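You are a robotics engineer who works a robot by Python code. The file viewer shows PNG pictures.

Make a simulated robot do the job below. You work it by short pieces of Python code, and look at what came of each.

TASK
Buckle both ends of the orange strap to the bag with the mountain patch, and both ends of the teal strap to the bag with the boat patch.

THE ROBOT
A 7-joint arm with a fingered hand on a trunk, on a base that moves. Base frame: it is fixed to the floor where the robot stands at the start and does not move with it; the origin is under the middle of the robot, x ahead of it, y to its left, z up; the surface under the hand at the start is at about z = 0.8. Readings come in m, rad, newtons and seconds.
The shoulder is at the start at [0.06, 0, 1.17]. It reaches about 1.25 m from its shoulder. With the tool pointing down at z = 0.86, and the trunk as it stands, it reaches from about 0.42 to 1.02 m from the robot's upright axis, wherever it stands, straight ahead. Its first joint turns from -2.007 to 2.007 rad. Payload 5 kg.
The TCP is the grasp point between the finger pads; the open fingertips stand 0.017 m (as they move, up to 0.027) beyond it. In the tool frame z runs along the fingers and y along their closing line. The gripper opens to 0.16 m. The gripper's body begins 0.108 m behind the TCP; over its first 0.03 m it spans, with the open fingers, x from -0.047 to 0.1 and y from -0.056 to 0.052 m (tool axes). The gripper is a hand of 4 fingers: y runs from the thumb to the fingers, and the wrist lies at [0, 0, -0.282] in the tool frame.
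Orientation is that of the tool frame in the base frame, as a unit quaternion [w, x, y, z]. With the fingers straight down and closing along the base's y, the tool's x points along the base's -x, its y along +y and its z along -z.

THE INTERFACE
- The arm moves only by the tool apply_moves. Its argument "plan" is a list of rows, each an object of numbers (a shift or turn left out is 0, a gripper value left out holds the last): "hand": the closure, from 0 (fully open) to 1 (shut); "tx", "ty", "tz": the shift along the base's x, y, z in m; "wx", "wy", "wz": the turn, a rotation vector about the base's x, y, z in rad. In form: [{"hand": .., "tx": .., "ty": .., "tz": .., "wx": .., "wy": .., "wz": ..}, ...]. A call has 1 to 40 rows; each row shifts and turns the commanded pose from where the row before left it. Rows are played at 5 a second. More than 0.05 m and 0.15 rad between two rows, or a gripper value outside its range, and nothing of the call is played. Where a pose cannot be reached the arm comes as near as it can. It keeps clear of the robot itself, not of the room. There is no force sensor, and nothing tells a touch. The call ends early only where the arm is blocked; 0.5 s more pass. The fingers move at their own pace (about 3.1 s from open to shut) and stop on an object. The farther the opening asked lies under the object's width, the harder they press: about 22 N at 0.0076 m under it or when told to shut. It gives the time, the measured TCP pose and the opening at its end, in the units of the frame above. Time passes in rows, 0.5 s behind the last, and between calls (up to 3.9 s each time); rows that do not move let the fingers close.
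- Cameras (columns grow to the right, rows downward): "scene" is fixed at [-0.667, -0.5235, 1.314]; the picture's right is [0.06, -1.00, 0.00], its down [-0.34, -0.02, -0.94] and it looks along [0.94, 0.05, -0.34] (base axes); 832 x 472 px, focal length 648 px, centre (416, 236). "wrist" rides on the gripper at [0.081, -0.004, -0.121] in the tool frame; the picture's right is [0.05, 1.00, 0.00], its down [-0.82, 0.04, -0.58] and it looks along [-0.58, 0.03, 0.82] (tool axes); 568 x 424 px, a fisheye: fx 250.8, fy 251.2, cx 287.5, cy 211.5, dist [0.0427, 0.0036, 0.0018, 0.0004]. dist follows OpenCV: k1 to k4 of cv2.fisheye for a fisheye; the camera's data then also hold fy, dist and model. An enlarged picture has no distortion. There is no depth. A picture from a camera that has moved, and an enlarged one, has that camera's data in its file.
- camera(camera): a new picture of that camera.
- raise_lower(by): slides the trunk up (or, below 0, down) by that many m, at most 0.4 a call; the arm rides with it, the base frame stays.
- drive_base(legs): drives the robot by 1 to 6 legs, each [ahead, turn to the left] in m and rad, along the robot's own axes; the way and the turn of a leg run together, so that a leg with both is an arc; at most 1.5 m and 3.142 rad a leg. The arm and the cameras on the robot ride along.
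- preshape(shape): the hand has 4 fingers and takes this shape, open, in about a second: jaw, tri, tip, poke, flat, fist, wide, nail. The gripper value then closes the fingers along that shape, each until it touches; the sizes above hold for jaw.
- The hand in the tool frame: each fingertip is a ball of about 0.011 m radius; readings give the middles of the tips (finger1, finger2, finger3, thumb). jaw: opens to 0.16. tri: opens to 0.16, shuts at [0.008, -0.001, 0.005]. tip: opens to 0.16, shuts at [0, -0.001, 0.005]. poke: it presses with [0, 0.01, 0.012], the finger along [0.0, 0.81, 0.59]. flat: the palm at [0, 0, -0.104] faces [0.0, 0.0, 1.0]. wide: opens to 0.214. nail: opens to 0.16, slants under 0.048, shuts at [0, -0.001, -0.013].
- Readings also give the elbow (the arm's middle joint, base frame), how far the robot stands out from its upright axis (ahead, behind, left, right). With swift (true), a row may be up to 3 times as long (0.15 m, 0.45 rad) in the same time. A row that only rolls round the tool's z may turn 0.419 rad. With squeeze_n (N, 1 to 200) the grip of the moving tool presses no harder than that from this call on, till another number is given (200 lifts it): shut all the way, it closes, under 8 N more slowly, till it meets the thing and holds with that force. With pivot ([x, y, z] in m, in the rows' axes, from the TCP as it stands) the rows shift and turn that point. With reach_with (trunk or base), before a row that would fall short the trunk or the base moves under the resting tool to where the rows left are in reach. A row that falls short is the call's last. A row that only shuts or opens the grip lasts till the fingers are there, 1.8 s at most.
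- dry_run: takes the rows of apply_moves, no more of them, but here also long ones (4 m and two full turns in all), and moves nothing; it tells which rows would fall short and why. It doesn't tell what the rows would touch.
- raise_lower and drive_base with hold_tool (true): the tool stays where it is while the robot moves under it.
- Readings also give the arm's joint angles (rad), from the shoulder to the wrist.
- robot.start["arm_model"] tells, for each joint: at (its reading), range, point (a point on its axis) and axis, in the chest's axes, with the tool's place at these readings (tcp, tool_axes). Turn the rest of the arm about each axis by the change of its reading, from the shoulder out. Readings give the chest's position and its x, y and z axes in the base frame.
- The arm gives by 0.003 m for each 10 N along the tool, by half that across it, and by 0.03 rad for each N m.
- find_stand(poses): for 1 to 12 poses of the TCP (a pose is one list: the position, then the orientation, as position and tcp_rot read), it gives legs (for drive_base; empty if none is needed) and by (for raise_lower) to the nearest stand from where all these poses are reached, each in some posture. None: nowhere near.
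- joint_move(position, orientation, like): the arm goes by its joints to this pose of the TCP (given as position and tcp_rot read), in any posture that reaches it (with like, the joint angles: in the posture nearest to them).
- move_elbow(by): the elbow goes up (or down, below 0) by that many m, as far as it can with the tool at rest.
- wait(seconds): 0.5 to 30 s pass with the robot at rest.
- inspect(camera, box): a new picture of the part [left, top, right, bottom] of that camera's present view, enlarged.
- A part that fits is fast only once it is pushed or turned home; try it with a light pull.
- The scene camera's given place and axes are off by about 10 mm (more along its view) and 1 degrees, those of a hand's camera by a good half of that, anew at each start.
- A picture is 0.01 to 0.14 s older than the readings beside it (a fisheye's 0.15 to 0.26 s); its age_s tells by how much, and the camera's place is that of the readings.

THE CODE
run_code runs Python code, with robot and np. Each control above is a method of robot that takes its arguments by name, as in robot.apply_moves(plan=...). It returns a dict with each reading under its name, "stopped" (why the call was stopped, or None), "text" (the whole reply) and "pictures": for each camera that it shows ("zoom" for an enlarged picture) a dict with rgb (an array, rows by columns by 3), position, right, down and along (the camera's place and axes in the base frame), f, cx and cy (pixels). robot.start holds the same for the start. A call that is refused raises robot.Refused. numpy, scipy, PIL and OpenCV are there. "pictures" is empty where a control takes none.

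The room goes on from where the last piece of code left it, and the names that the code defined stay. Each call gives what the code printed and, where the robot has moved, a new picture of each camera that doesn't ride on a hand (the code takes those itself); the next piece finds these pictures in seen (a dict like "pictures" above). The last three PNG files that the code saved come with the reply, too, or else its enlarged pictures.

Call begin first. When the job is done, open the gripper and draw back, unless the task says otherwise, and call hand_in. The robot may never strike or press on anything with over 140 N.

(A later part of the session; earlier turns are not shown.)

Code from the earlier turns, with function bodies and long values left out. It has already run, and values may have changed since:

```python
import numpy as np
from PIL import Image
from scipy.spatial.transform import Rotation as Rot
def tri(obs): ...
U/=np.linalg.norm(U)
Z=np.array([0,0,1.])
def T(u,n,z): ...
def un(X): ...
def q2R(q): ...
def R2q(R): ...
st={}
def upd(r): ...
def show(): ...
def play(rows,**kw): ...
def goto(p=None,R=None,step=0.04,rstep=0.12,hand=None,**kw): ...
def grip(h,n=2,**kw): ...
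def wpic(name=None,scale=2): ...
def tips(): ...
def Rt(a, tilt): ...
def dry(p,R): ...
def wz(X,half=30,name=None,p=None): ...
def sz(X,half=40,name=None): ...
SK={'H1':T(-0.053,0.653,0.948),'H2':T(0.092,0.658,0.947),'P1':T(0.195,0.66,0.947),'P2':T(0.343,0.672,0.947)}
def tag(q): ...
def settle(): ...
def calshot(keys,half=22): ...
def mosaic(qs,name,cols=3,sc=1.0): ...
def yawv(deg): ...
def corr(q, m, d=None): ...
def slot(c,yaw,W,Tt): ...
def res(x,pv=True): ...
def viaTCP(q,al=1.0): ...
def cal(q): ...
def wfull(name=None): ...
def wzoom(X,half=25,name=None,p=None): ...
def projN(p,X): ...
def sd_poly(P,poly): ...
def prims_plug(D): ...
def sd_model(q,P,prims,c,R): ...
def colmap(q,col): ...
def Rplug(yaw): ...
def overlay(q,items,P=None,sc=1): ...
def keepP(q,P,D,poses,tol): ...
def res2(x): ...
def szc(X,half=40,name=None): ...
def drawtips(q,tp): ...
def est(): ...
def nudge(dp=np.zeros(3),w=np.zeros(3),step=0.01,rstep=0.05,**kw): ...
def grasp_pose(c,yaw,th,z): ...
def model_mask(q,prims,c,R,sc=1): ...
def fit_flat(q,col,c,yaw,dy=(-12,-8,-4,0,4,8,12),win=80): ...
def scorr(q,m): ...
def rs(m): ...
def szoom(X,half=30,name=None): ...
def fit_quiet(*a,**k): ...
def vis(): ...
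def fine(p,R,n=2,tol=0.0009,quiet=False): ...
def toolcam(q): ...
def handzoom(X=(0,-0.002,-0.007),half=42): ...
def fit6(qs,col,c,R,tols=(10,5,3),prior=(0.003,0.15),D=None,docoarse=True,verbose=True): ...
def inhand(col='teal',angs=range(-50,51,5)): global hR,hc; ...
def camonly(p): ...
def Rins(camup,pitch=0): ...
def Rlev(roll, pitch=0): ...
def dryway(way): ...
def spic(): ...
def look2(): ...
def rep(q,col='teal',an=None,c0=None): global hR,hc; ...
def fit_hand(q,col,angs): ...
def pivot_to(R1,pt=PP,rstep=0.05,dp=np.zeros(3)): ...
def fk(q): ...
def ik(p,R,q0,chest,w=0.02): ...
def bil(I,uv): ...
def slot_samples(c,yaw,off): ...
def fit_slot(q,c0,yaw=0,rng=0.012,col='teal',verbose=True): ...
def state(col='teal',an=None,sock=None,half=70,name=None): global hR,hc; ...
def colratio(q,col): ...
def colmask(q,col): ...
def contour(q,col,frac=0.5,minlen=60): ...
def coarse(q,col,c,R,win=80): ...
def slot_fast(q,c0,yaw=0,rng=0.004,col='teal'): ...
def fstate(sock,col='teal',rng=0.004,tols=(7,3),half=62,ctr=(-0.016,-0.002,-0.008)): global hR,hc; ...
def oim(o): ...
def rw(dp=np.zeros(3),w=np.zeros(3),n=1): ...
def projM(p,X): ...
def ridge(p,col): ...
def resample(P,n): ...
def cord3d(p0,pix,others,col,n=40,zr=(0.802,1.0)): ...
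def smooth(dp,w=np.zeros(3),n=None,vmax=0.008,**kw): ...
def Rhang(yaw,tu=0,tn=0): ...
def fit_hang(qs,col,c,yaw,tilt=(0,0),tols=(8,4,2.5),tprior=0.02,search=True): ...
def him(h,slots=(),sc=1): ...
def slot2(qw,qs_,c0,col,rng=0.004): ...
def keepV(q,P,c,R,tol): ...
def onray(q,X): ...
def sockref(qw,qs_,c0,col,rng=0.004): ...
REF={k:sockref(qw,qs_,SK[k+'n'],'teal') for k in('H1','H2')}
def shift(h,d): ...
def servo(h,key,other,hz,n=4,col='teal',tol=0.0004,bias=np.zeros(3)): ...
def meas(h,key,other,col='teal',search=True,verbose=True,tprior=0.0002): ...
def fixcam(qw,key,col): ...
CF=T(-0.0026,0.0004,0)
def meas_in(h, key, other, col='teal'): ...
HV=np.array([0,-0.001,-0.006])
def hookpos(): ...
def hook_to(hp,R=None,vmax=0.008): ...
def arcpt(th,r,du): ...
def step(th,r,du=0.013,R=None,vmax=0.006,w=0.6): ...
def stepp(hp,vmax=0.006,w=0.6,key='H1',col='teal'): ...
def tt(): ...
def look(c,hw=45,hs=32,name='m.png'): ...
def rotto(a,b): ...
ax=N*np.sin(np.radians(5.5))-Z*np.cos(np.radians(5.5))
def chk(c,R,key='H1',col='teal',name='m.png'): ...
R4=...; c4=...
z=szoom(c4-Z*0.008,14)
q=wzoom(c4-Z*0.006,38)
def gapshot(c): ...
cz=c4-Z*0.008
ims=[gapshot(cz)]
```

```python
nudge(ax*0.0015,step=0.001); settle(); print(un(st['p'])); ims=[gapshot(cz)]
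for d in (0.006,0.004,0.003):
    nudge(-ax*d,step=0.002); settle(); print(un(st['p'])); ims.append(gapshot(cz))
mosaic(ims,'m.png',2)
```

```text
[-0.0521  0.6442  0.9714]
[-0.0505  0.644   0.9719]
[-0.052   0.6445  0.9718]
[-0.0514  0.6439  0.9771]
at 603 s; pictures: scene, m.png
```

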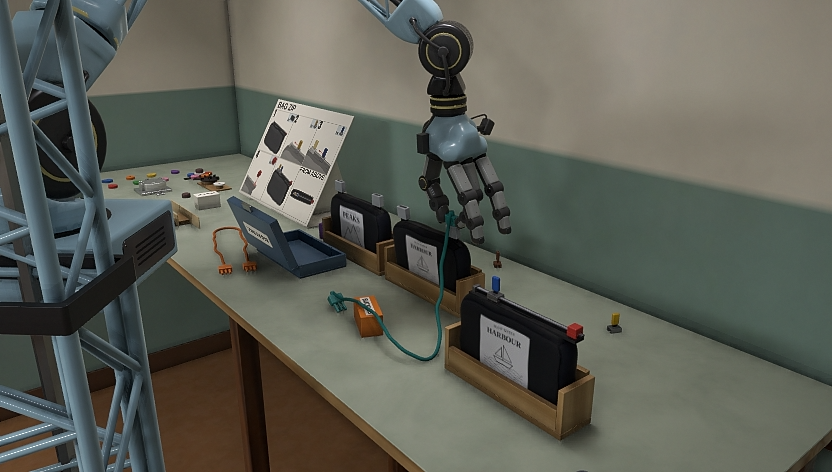

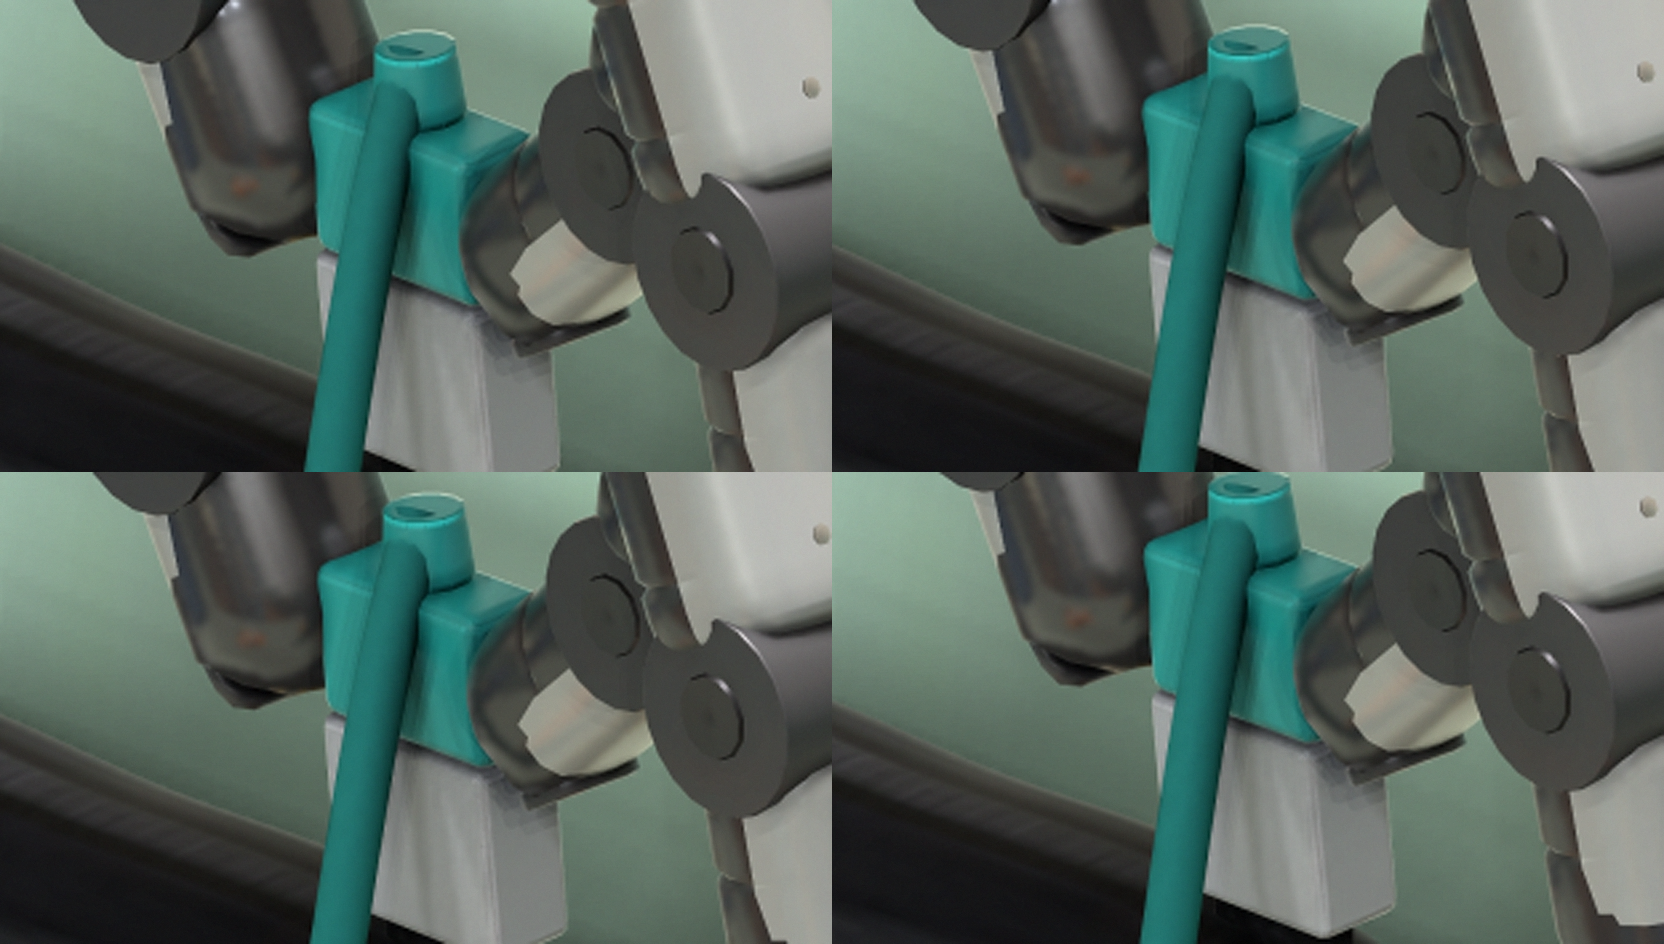

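```python
nudge(ax*0.004,step=0.002); settle(); print(un(st['p']))
play([{'hand':h} for h in (0.85,0.8,0.75,0.70,0.70)],squeeze_n=4)
smooth(-ax*0.05,vmax=0.01)
goto(T(-0.07,0.56,1.10),Rt(yawv(90),0),step=0.03)
settle()
z=szoom(REF['H1']+Z*0.005,18); Image.fromarray(np.clip(z['rgb']*1.4,0,255).astype(np.uint8)).save('z.png')
z=szoom(T(-0.08,0.5,0.87),80); Image.fromarray(z['rgb']).resize((1664,944),Image.LANCZOS).save('z2.png')
q=wfull('w.png')
```

```text
[-0.0517  0.6442  0.9731]
at 611 s; pictures: scene, z.png, z2.png, w.png
```

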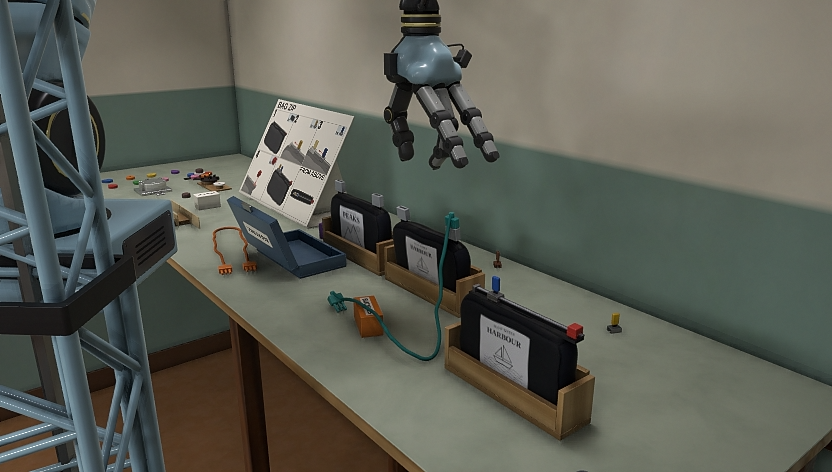

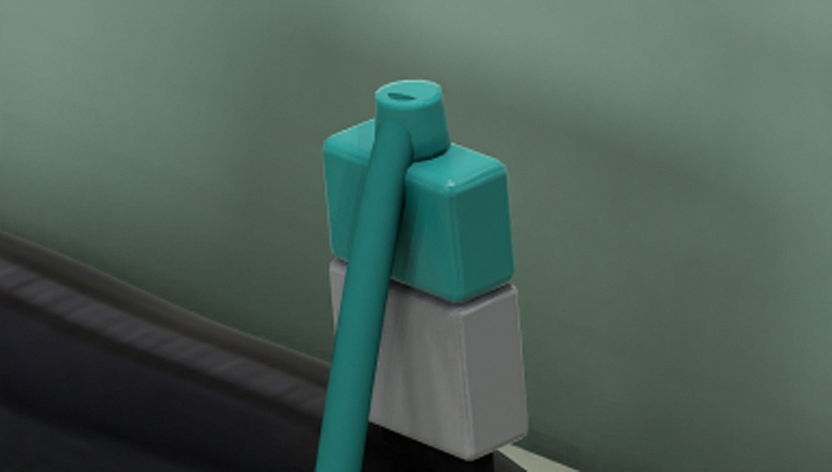

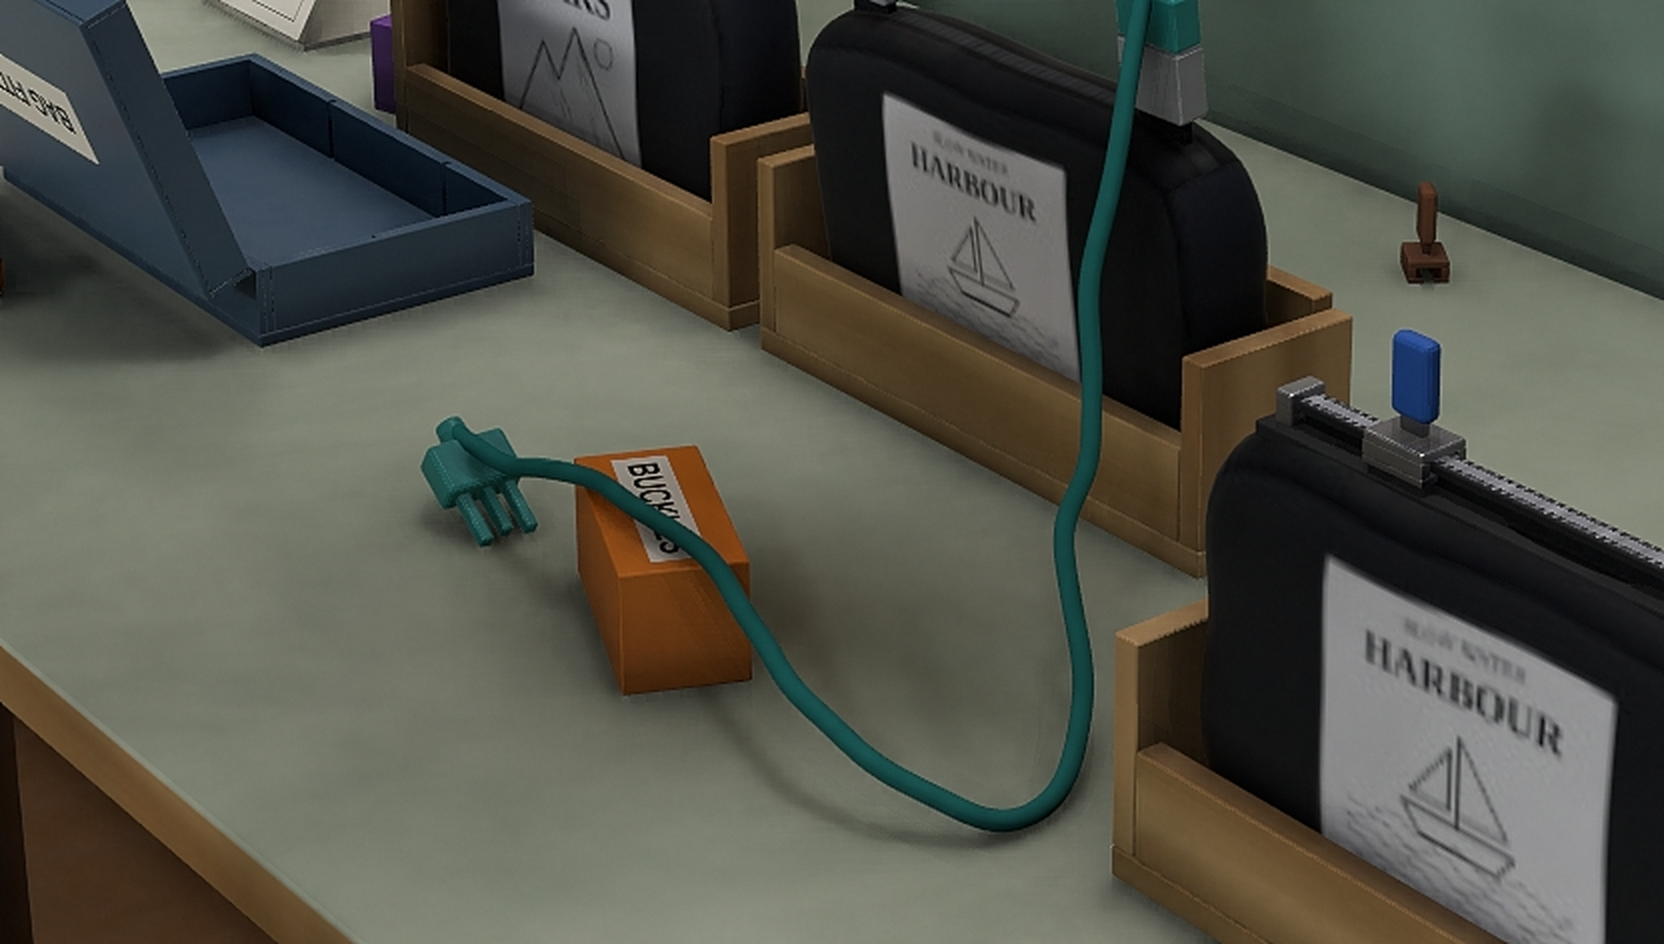

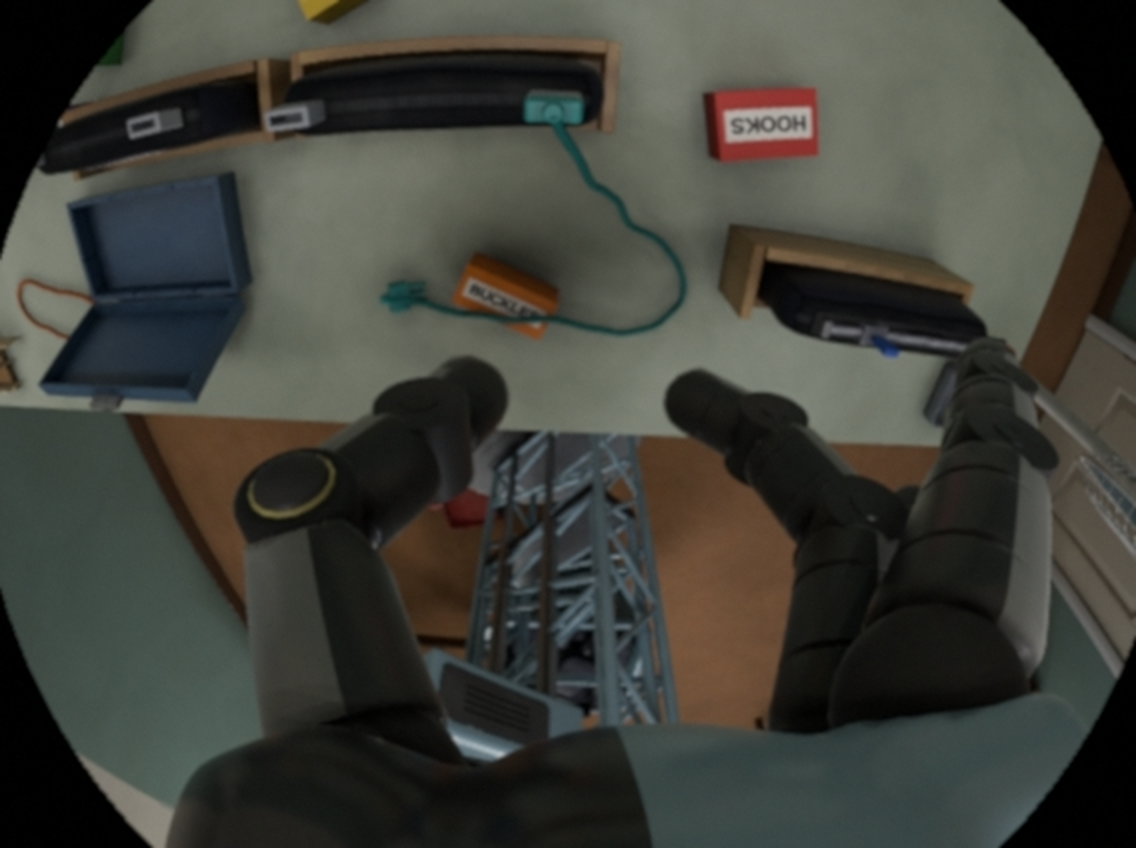

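```python
pix=np.array([(556,122),(575,150),(592,185),(620,205),(632,225),(660,240),(680,265),(683,295),(665,320),(630,331),(590,327),(555,319),(510,318),(470,315),(435,307),(410,297),(385,297)])/2
zz=szoom(T(-0.06,0.5,0.89),85)
C_,s_,cs=cord3d(q,pix,[zz],'teal',n=40)
for a,b,c_ in zip(C_,s_,cs): print(np.round(un(a),3),round(b,3),round(c_,1))
```

```text
[-0.053  0.637  0.964] 0.0 -3.0
[-0.058  0.632  0.964] 0.007 -3.0
[-0.062  0.626  0.958] 0.016 -2.4
[-0.065  0.617  0.936] 0.04 -3.0
[-0.069  0.607  0.916] 0.063 -3.0
[-0.074  0.599  0.904] 0.078 -3.0
[-0.082  0.592  0.892] 0.094 -3.0
[-0.091  0.586  0.882] 0.109 -3.0
[-0.099  0.578  0.872] 0.124 -2.1
[-0.107  0.565  0.85 ] 0.151 -2.2
[-0.118  0.554  0.836] 0.171 -2.5
[-0.13   0.548  0.824] 0.19 -2.5
[-0.143  0.541  0.816] 0.206 -1.6
[-0.152  0.533  0.814] 0.219 -1.0
[-0.161  0.521  0.81 ] 0.234 -2.3
[-0.167  0.508  0.804] 0.25 -2.5
[-0.169  0.494  0.804] 0.264 -2.2
[-0.166  0.482  0.806] 0.276 -1.9
[-0.159  0.473  0.812] 0.29 -2.1
[-0.148  0.467  0.818] 0.303 -2.1
[-0.136  0.464  0.822] 0.316 -2.5
[-0.123  0.463  0.826] 0.33 -2.5
[-0.111  0.463  0.83 ] 0.343 -2.2
[-0.098  0.465  0.832] 0.356 -2.2
[-0.086  0.469  0.836] 0.369 -2.3
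[-0.074  0.472  0.838] 0.381 -1.8
[-0.063  0.475  0.84 ] 0.394 -1.8
[-0.051  0.477  0.84 ] 0.405 -2.0
[-0.04   0.478  0.842] 0.417 -1.9
[-0.028  0.477  0.842] 0.428 -2.3
[-0.017  0.476  0.842] 0.44 -1.9
[-0.005  0.477  0.842] 0.452 -1.6
[0.007 0.477 0.842] 0.463 -1.8
[0.019 0.478 0.84 ] 0.476 -2.1
[0.031 0.478 0.836] 0.489 -2.2
[0.044 0.48  0.832] 0.502 -2.4
[0.057 0.482 0.826] 0.516 -3.0
[0.069 0.486 0.824] 0.529 -3.0
[0.082 0.488 0.822] 0.542 -3.0
[0.095 0.486 0.822] 0.555 -3.0
at 611 s; pictures: 1007_zoom.png
```

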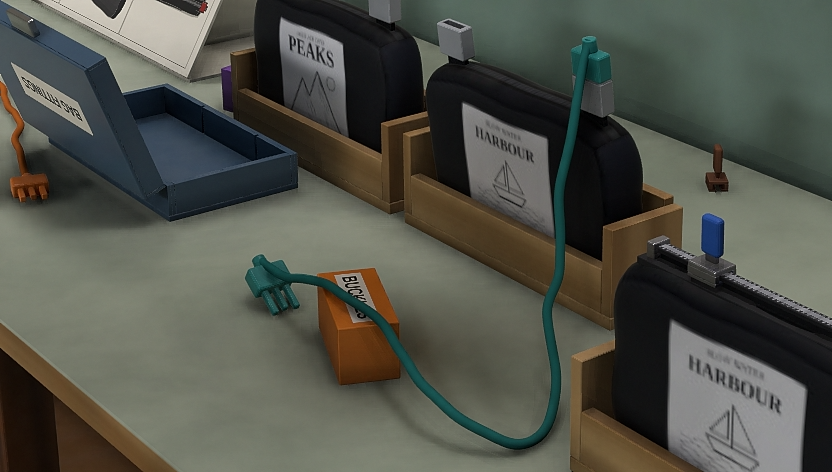

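```python
print(REF, CF, SK)
Rk=Rot.from_rotvec(U*np.radians(4)).as_matrix()@Rt(yawv(180),np.radians(8))
print('y',un(Rk[:,1]),'z',un(Rk[:,2]))
```

```text
{'H1': array([ 0.3928, -0.5125,  0.9578]), 'H2': array([ 0.5   , -0.417 ,  0.9583])} [-0.0017 -0.002   0.    ] {'H1': array([ 0.4038, -0.5211,  0.9592]), 'H2': array([ 0.5108, -0.4257,  0.9591]), 'P1': array([ 0.5851, -0.3593,  0.9591]), 'P2': array([ 0.6921, -0.2639,  0.959 ]), 'H1n': array([ 0.3928, -0.5118,  0.9579]), 'H2n': array([ 0.5   , -0.4164,  0.9585])}
y [-0.     -0.9976  0.0698] z [-0.1392 -0.0691 -0.9879]
at 611 s; pictures: none, as the robot has not moved
```

```python
hp=T(-0.126,0.4635,0.8215)
goto(T(-0.115,0.46,1.04),Rk,step=0.03,hand=0.76)
goto(hp+Z*0.06+U*0.005,Rk,step=0.03)
smooth(hp-st['p'],vmax=0.008)
fine(hp,Rk,n=1)
q=wfull('w.png')
z=szoom(hp+Z*0.04,70); Image.fromarray(z['rgb']).resize((1664,944),Image.LANCZOS).save('z2.png')
print([np.round(un(st['p']+st['R']@t),3) for t in tips()])
```

```text
fine: left [ 0.5676 -0.3301 -0.2268] [ 0.3783 -0.0054 -0.5537]
[array([-0.156,  0.341,  0.849]), array([-0.128,  0.434,  0.818]), array([-0.097,  0.339,  0.841]), array([-0.127,  0.496,  0.816])]
at 620 s; pictures: scene, w.png, z2.png
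```

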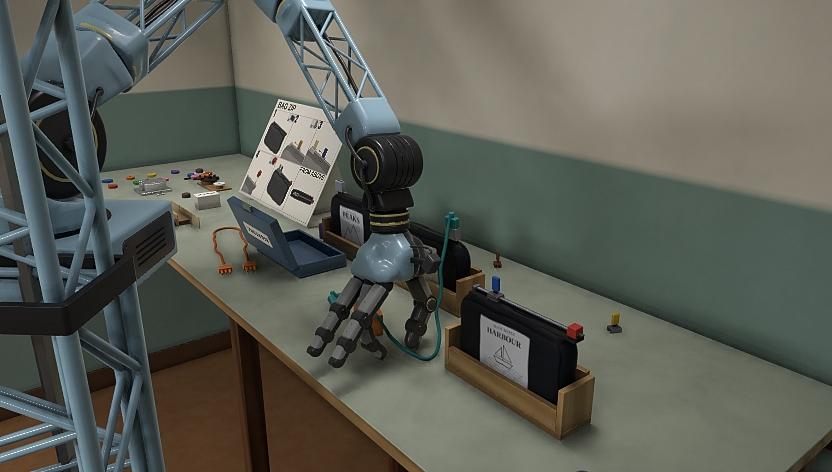

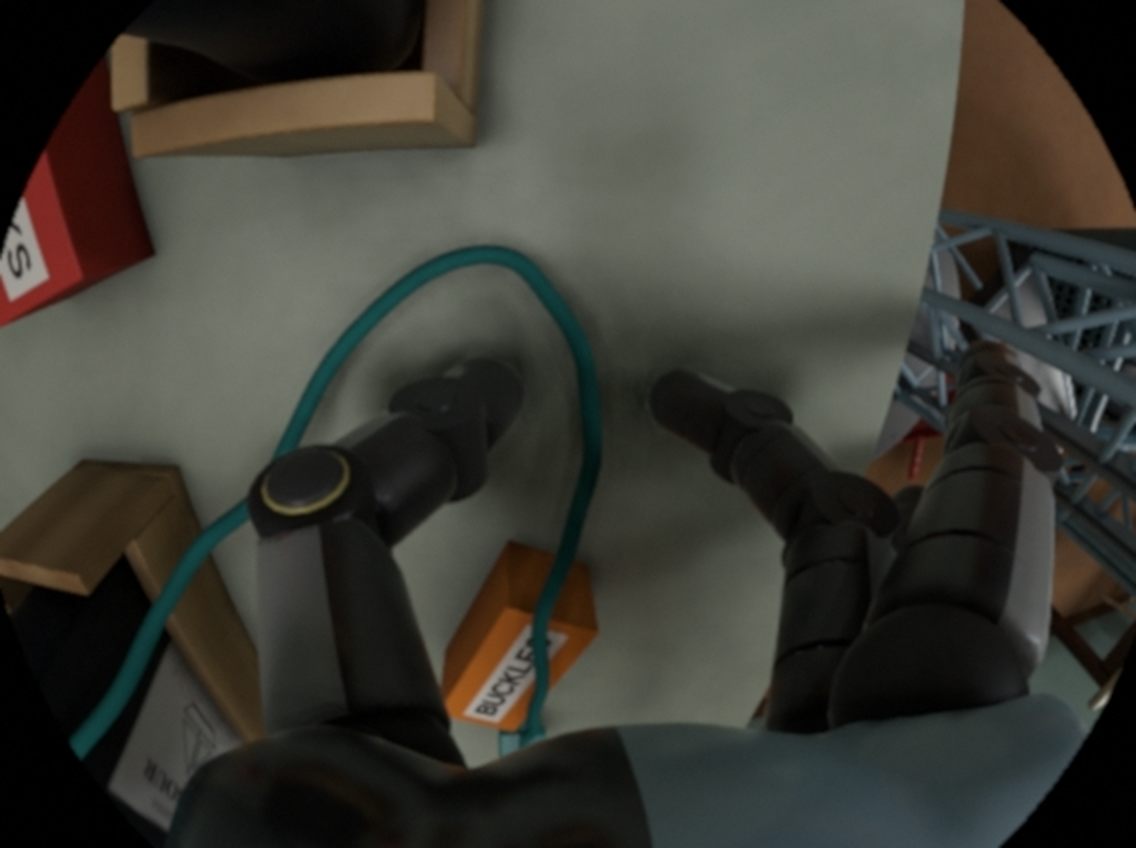

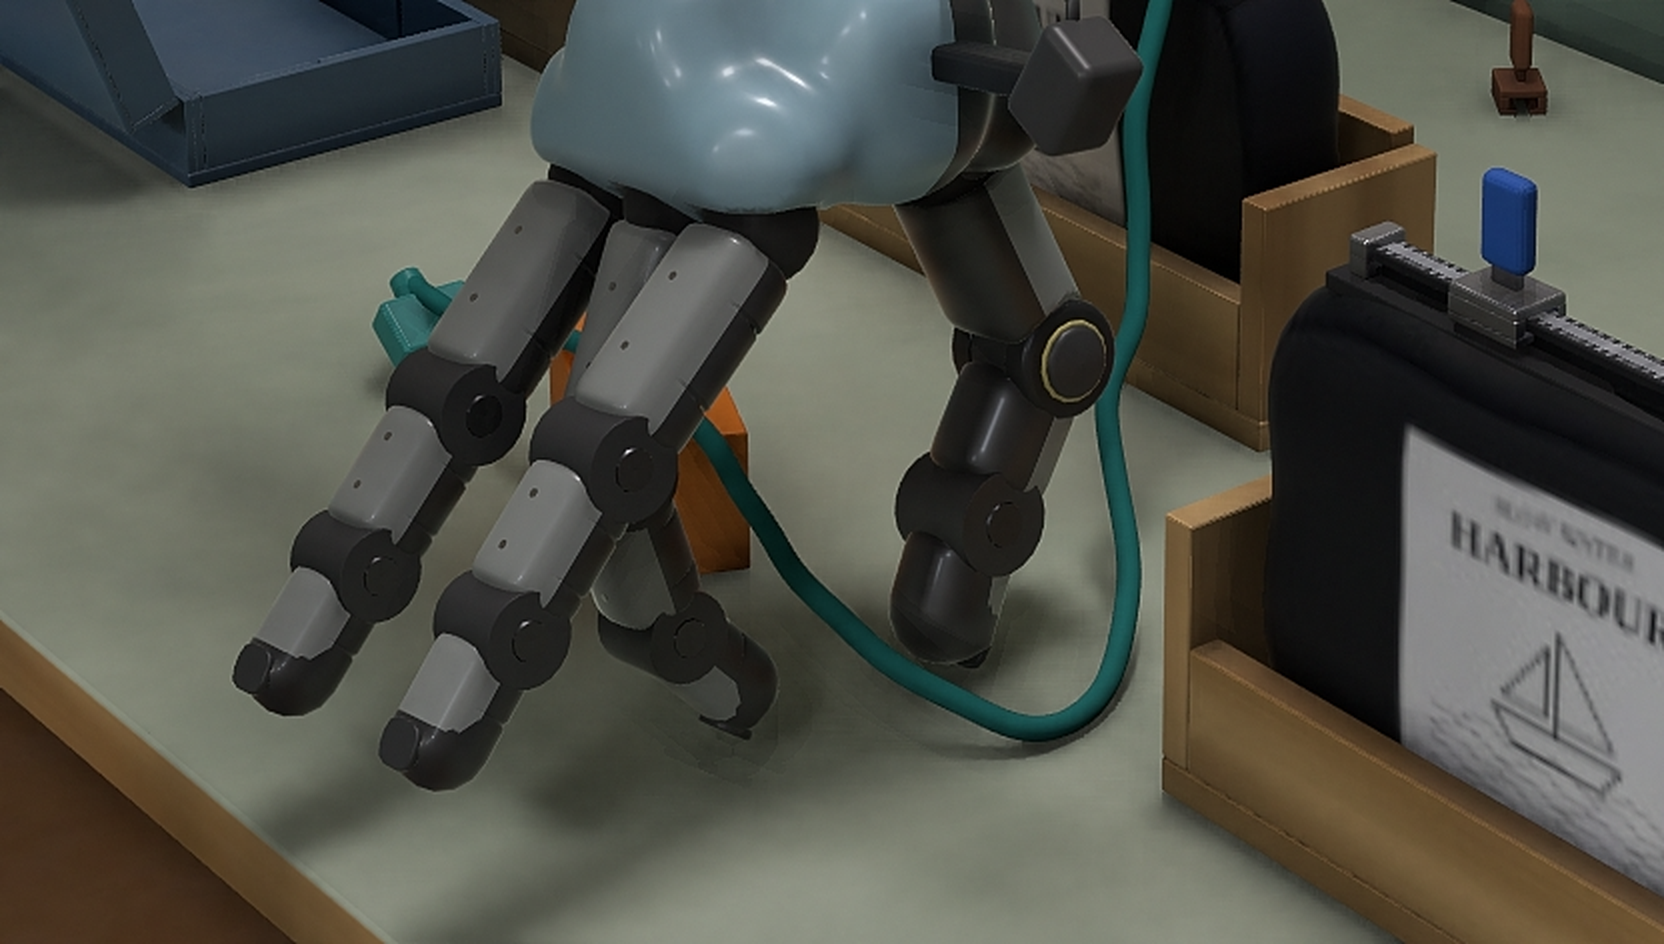

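```python
smooth(U*0.005-Z*0.0018,n=5)
play([{'hand':h} for h in np.linspace(0.80,1.0,6)],squeeze_n=4); grip(1.0,2)
show(); print([np.round(un(st['p']+st['R']@t),3) for t in tips()])
a=wfull()['rgb']
smooth(Z*0.05+U*0.005,vmax=0.008); settle()
b=wfull()['rgb']
mosaic([a,b],'m.png',2)
```

```text
t 627.5 pos [ 0.2202 -0.4281  0.8216] un [-0.1228  0.4655  0.8216] w 0.0 q [0.278, 0.986, -0.986, 2.318, 1.326, 0.639, 1.695] elb [0.4628, -0.152, 1.4221]
[array([-0.152,  0.356,  0.836]), array([-0.124,  0.458,  0.814]), array([-0.094,  0.358,  0.825]), array([-0.124,  0.476,  0.816])]
at 631 s; pictures: scene, m.png
```

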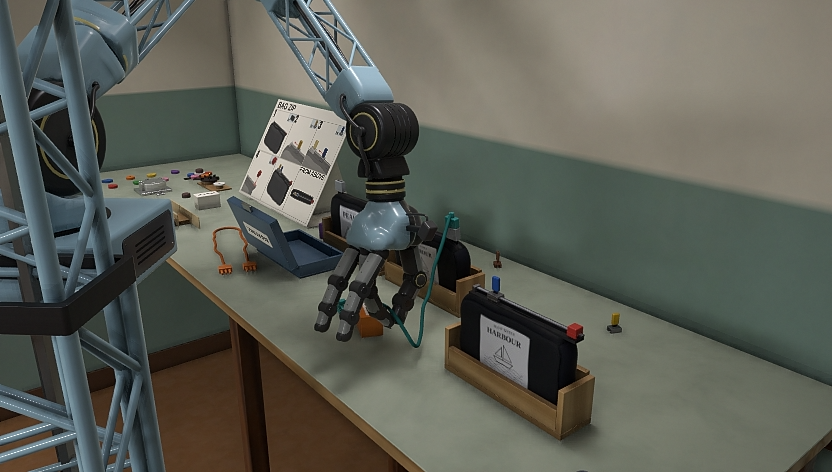

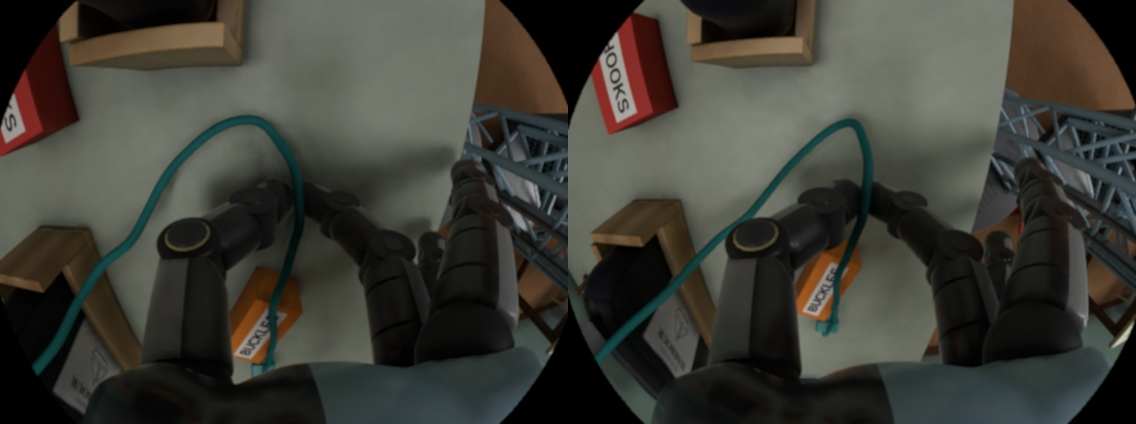

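```python
def via(pts,R=None,v=0.012):
    # smooth spline through hook points
    P_=np.array([hookpos()]+list(pts)); d=np.r_[0,np.cumsum(np.linalg.norm(np.diff(P_,axis=0),axis=1))]
    from scipy.interpolate import PchipInterpolator
    f=PchipInterpolator(d,P_); n=int(np.ceil(d[-1]/v*1.5))+2
    s=(1-np.cos(np.linspace(0,np.pi,n+1)))/2
    R0=st['R']; R=R0 if R is None else R; w=Rot.from_matrix(R@R0.T).as_rotvec()
    X=np.array([f(t*d[-1])-Rot.from_rotvec(w*t).as_matrix()@R0@HV for t in s]); rows=[]
    for i in range(n): rows+=rw(X[i+1]-X[i],w*(s[i+1]-s[i]))
    r=play(rows)
    if r.get('stopped'): print('STOP',r['stopped'])
via([T(-0.10,0.47,0.92),T(-0.06,0.47,0.985)],Rt(yawv(180),0)); settle()
q=wfull('w.png'); a=spic()
via([T(0.0,0.48,1.045),T(0.045,0.49,1.11)],Rt(yawv(180),np.radians(-10))); upd(robot.wait(seconds=1))
q=wfull('w2.png')
Image.fromarray(a).save('s.png')
```

```text
at 641 s; pictures: scene, w.png, w2.png, s.png
```

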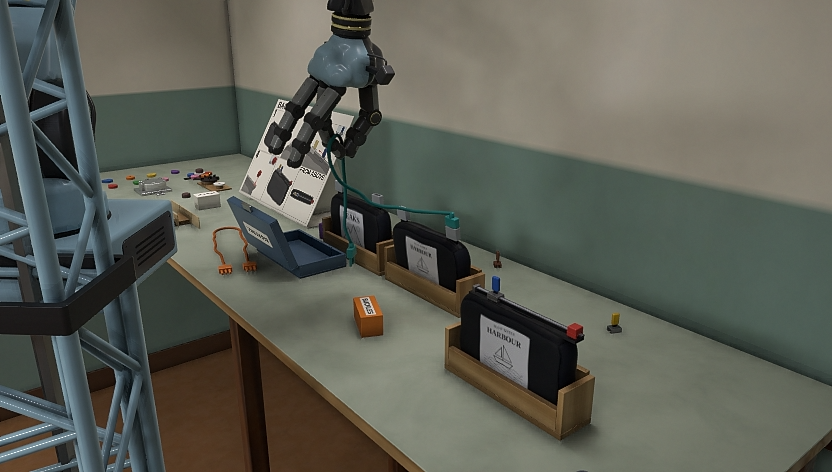

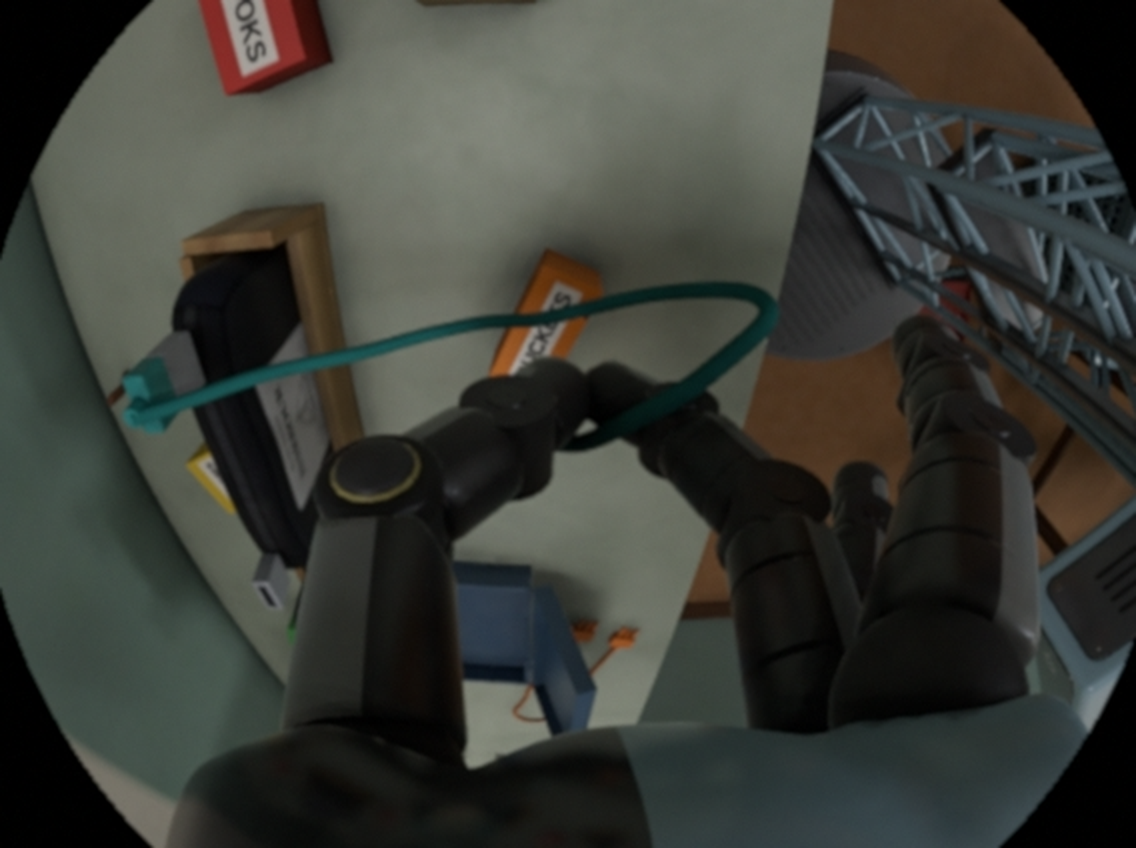

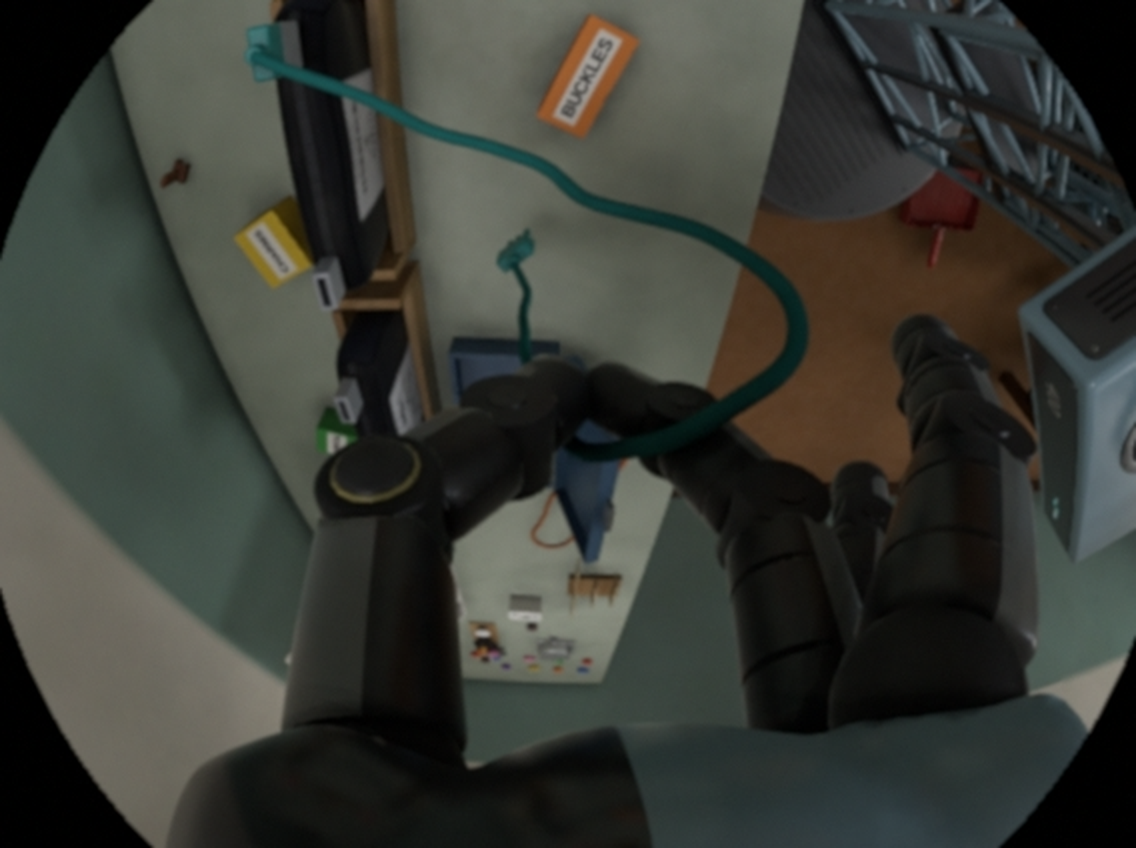

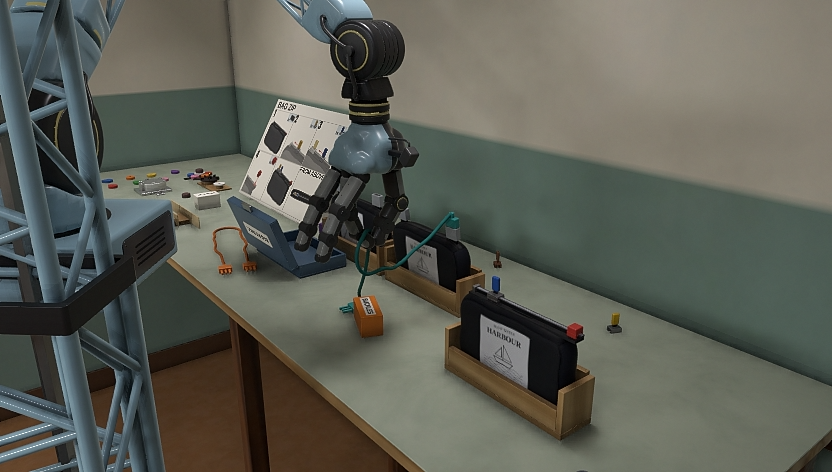

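```python
Rh2=Rt(yawv(180),np.radians(-18))
via([T(0.06,0.52,1.18),T(0.07,0.585,1.245)],Rh2); upd(robot.wait(seconds=2))
q=wfull('w.png')
z=szoom(REF['H2']+Z*0.03,50,'z.png')
```

```text
at 649 s; pictures: scene, w.png, z.png
```

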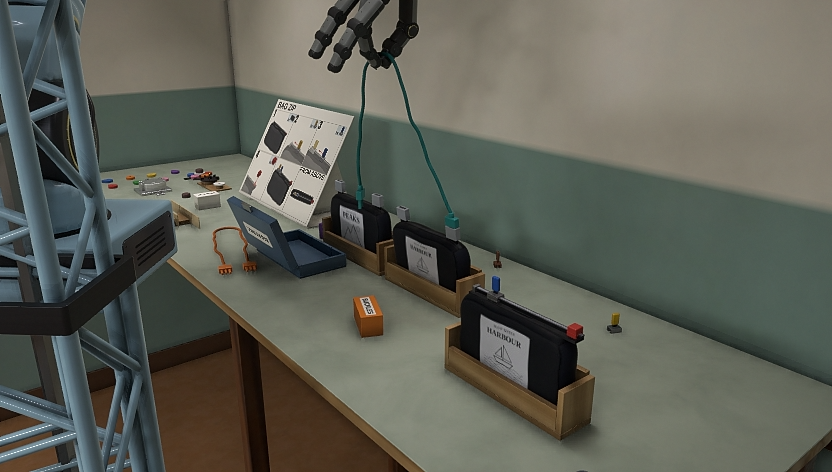

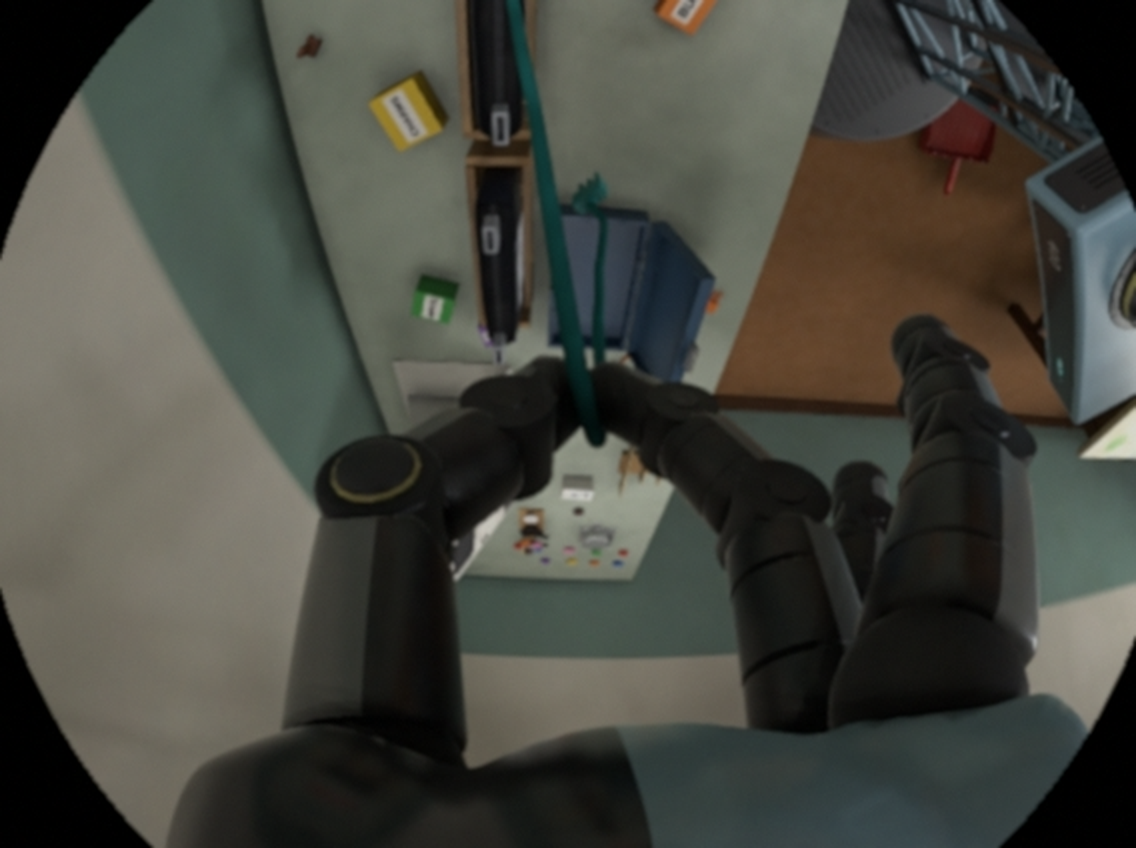

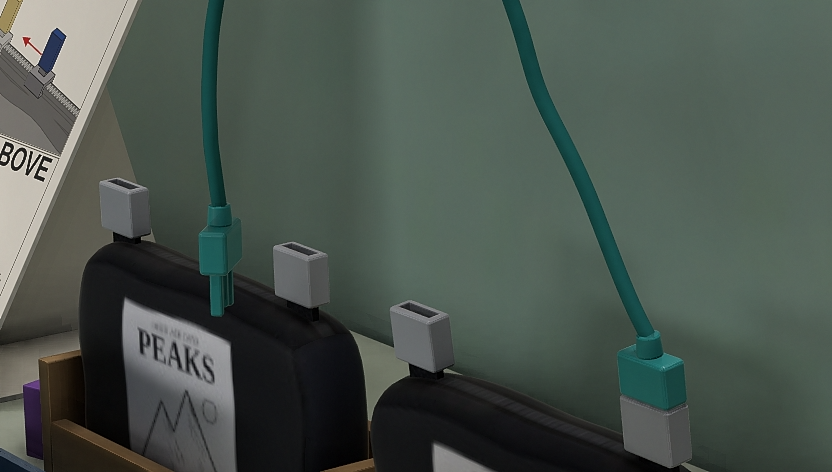

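```python
Rh2=Rt(yawv(150),np.radians(-18))
via([T(0.055,0.61,1.245)],Rh2); upd(robot.wait(seconds=3))
qw=wzoom(T(0.13,0.63,0.965),48); qs_=szoom(T(0.11,0.62,0.975),36)
mosaic([np.clip(qw['rgb']*1.5,0,255).astype(np.uint8),qs_['rgb']],'m.png',2)
h=fit_hang([qw,qs_],'teal',T(0.10,0.595,0.985),40,tprior=0.0002)
print(un(h['c']),un(h['tip']),h['yaw'],h['mad'])
mosaic(him(h,[REF['H2'],SK['P1']]),'m2.png',2)
```

```text
[0.0965 0.5842 0.9816] [0.0965 0.5842 0.9553] 49.04463346880852 0.23233826230360233
at 655 s; pictures: scene, m.png, m2.png
```

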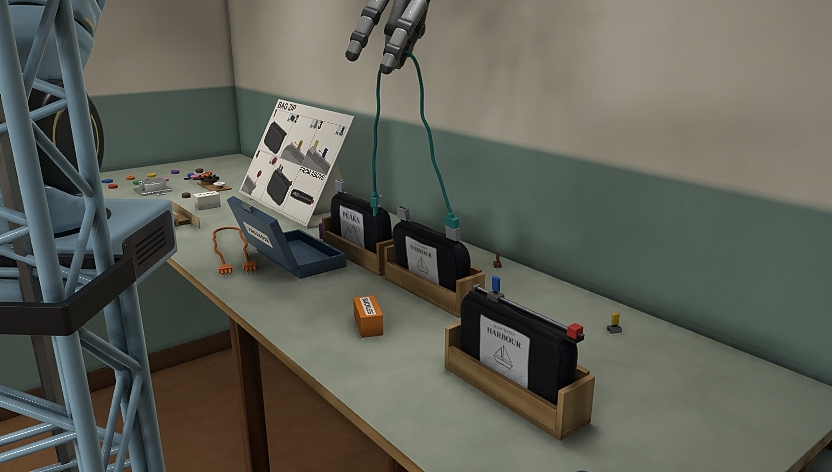

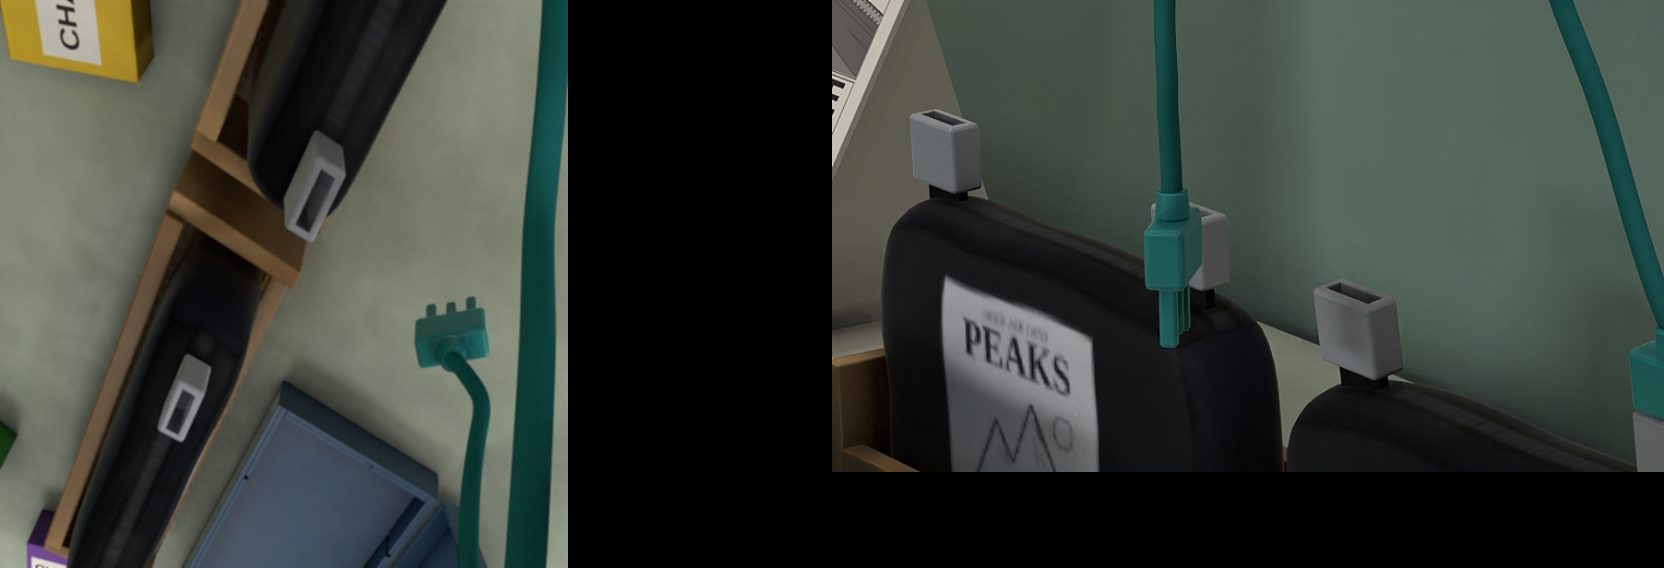

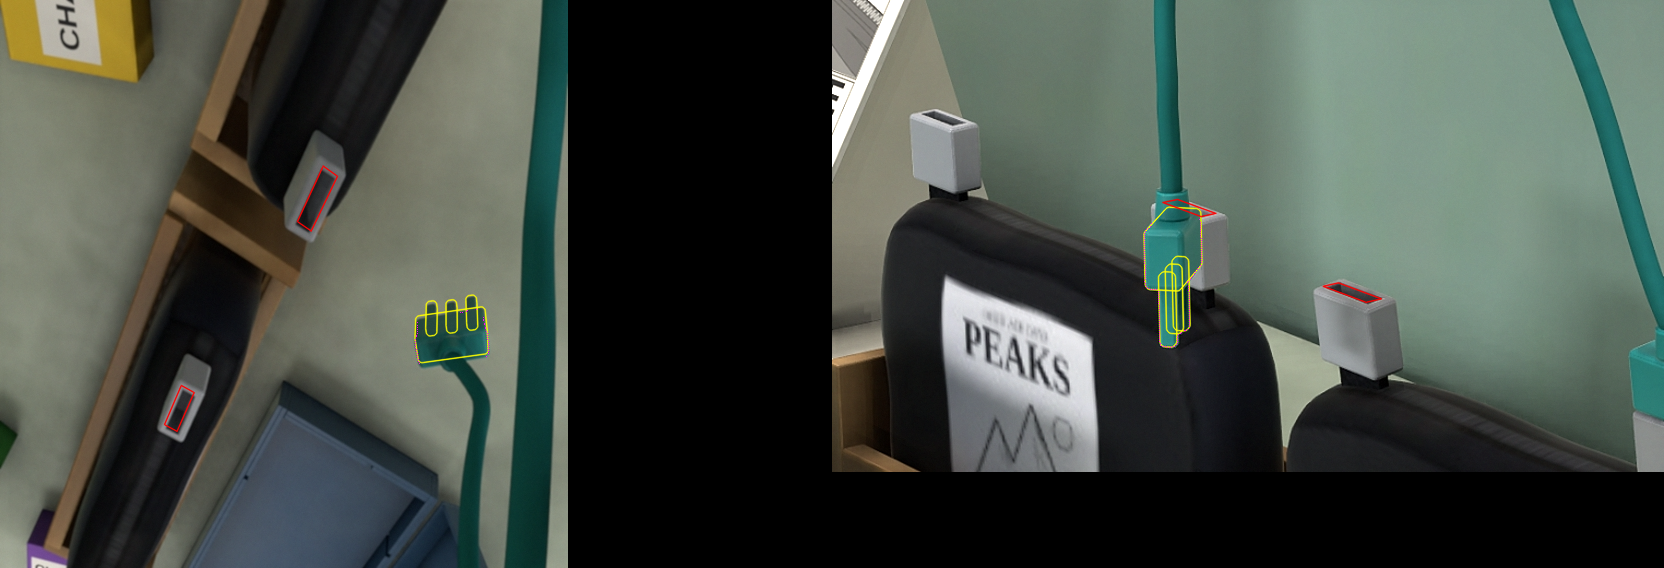

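```python
X=sockref(qw,qs_,REF['H2'],'teal'); print('H2 now',un(X),'was',un(REF['H2']))
a,ya,s1=slot_fast(qw,X,0,0.003,'teal'); b,yb,s2=slot_fast(qw,SK['P1'],0,0.004,'teal'); print(un(a),ya,s1,un(b),yb,s2)
REF['H2']=X; REF['P1']=b+(X-a); CF=X-a; print(un(CF))
d=T(0.094,0.622,0.949)-h['tip']; smooth(d,vmax=0.006); upd(robot.wait(seconds=1.5))
h=meas(shift(h,d),'H2','P1'); ims=him(h)
d=T(0.094,0.651,0.949)-h['tip']; smooth(d,vmax=0.0025); upd(robot.wait(seconds=2))
qw=wzoom(REF['H2'],36); qs_=szoom(REF['H2']+Z*0.01,24)
mosaic(ims+[np.clip(qw['rgb']*1.5,0,255).astype(np.uint8),qs_['rgb']],'m.png',2)
```

```text
H2 now [0.0931 0.6453 0.9578] was [0.0925 0.6445 0.9583]
[0.0939 0.6446 0.9578] 0 0.6996413 [0.1957 0.6573 0.9591] 0 0.7544584
[-0.0008  0.0007  0.    ]
t 661 tip-H2 [-11.3 -23.1 -10.6] yaw 47.4 tilt [ 0. -0.] mad 0.33 camfix [-0.8  0.9  0. ] (0.74)
at 670 s; pictures: scene, m.png
```

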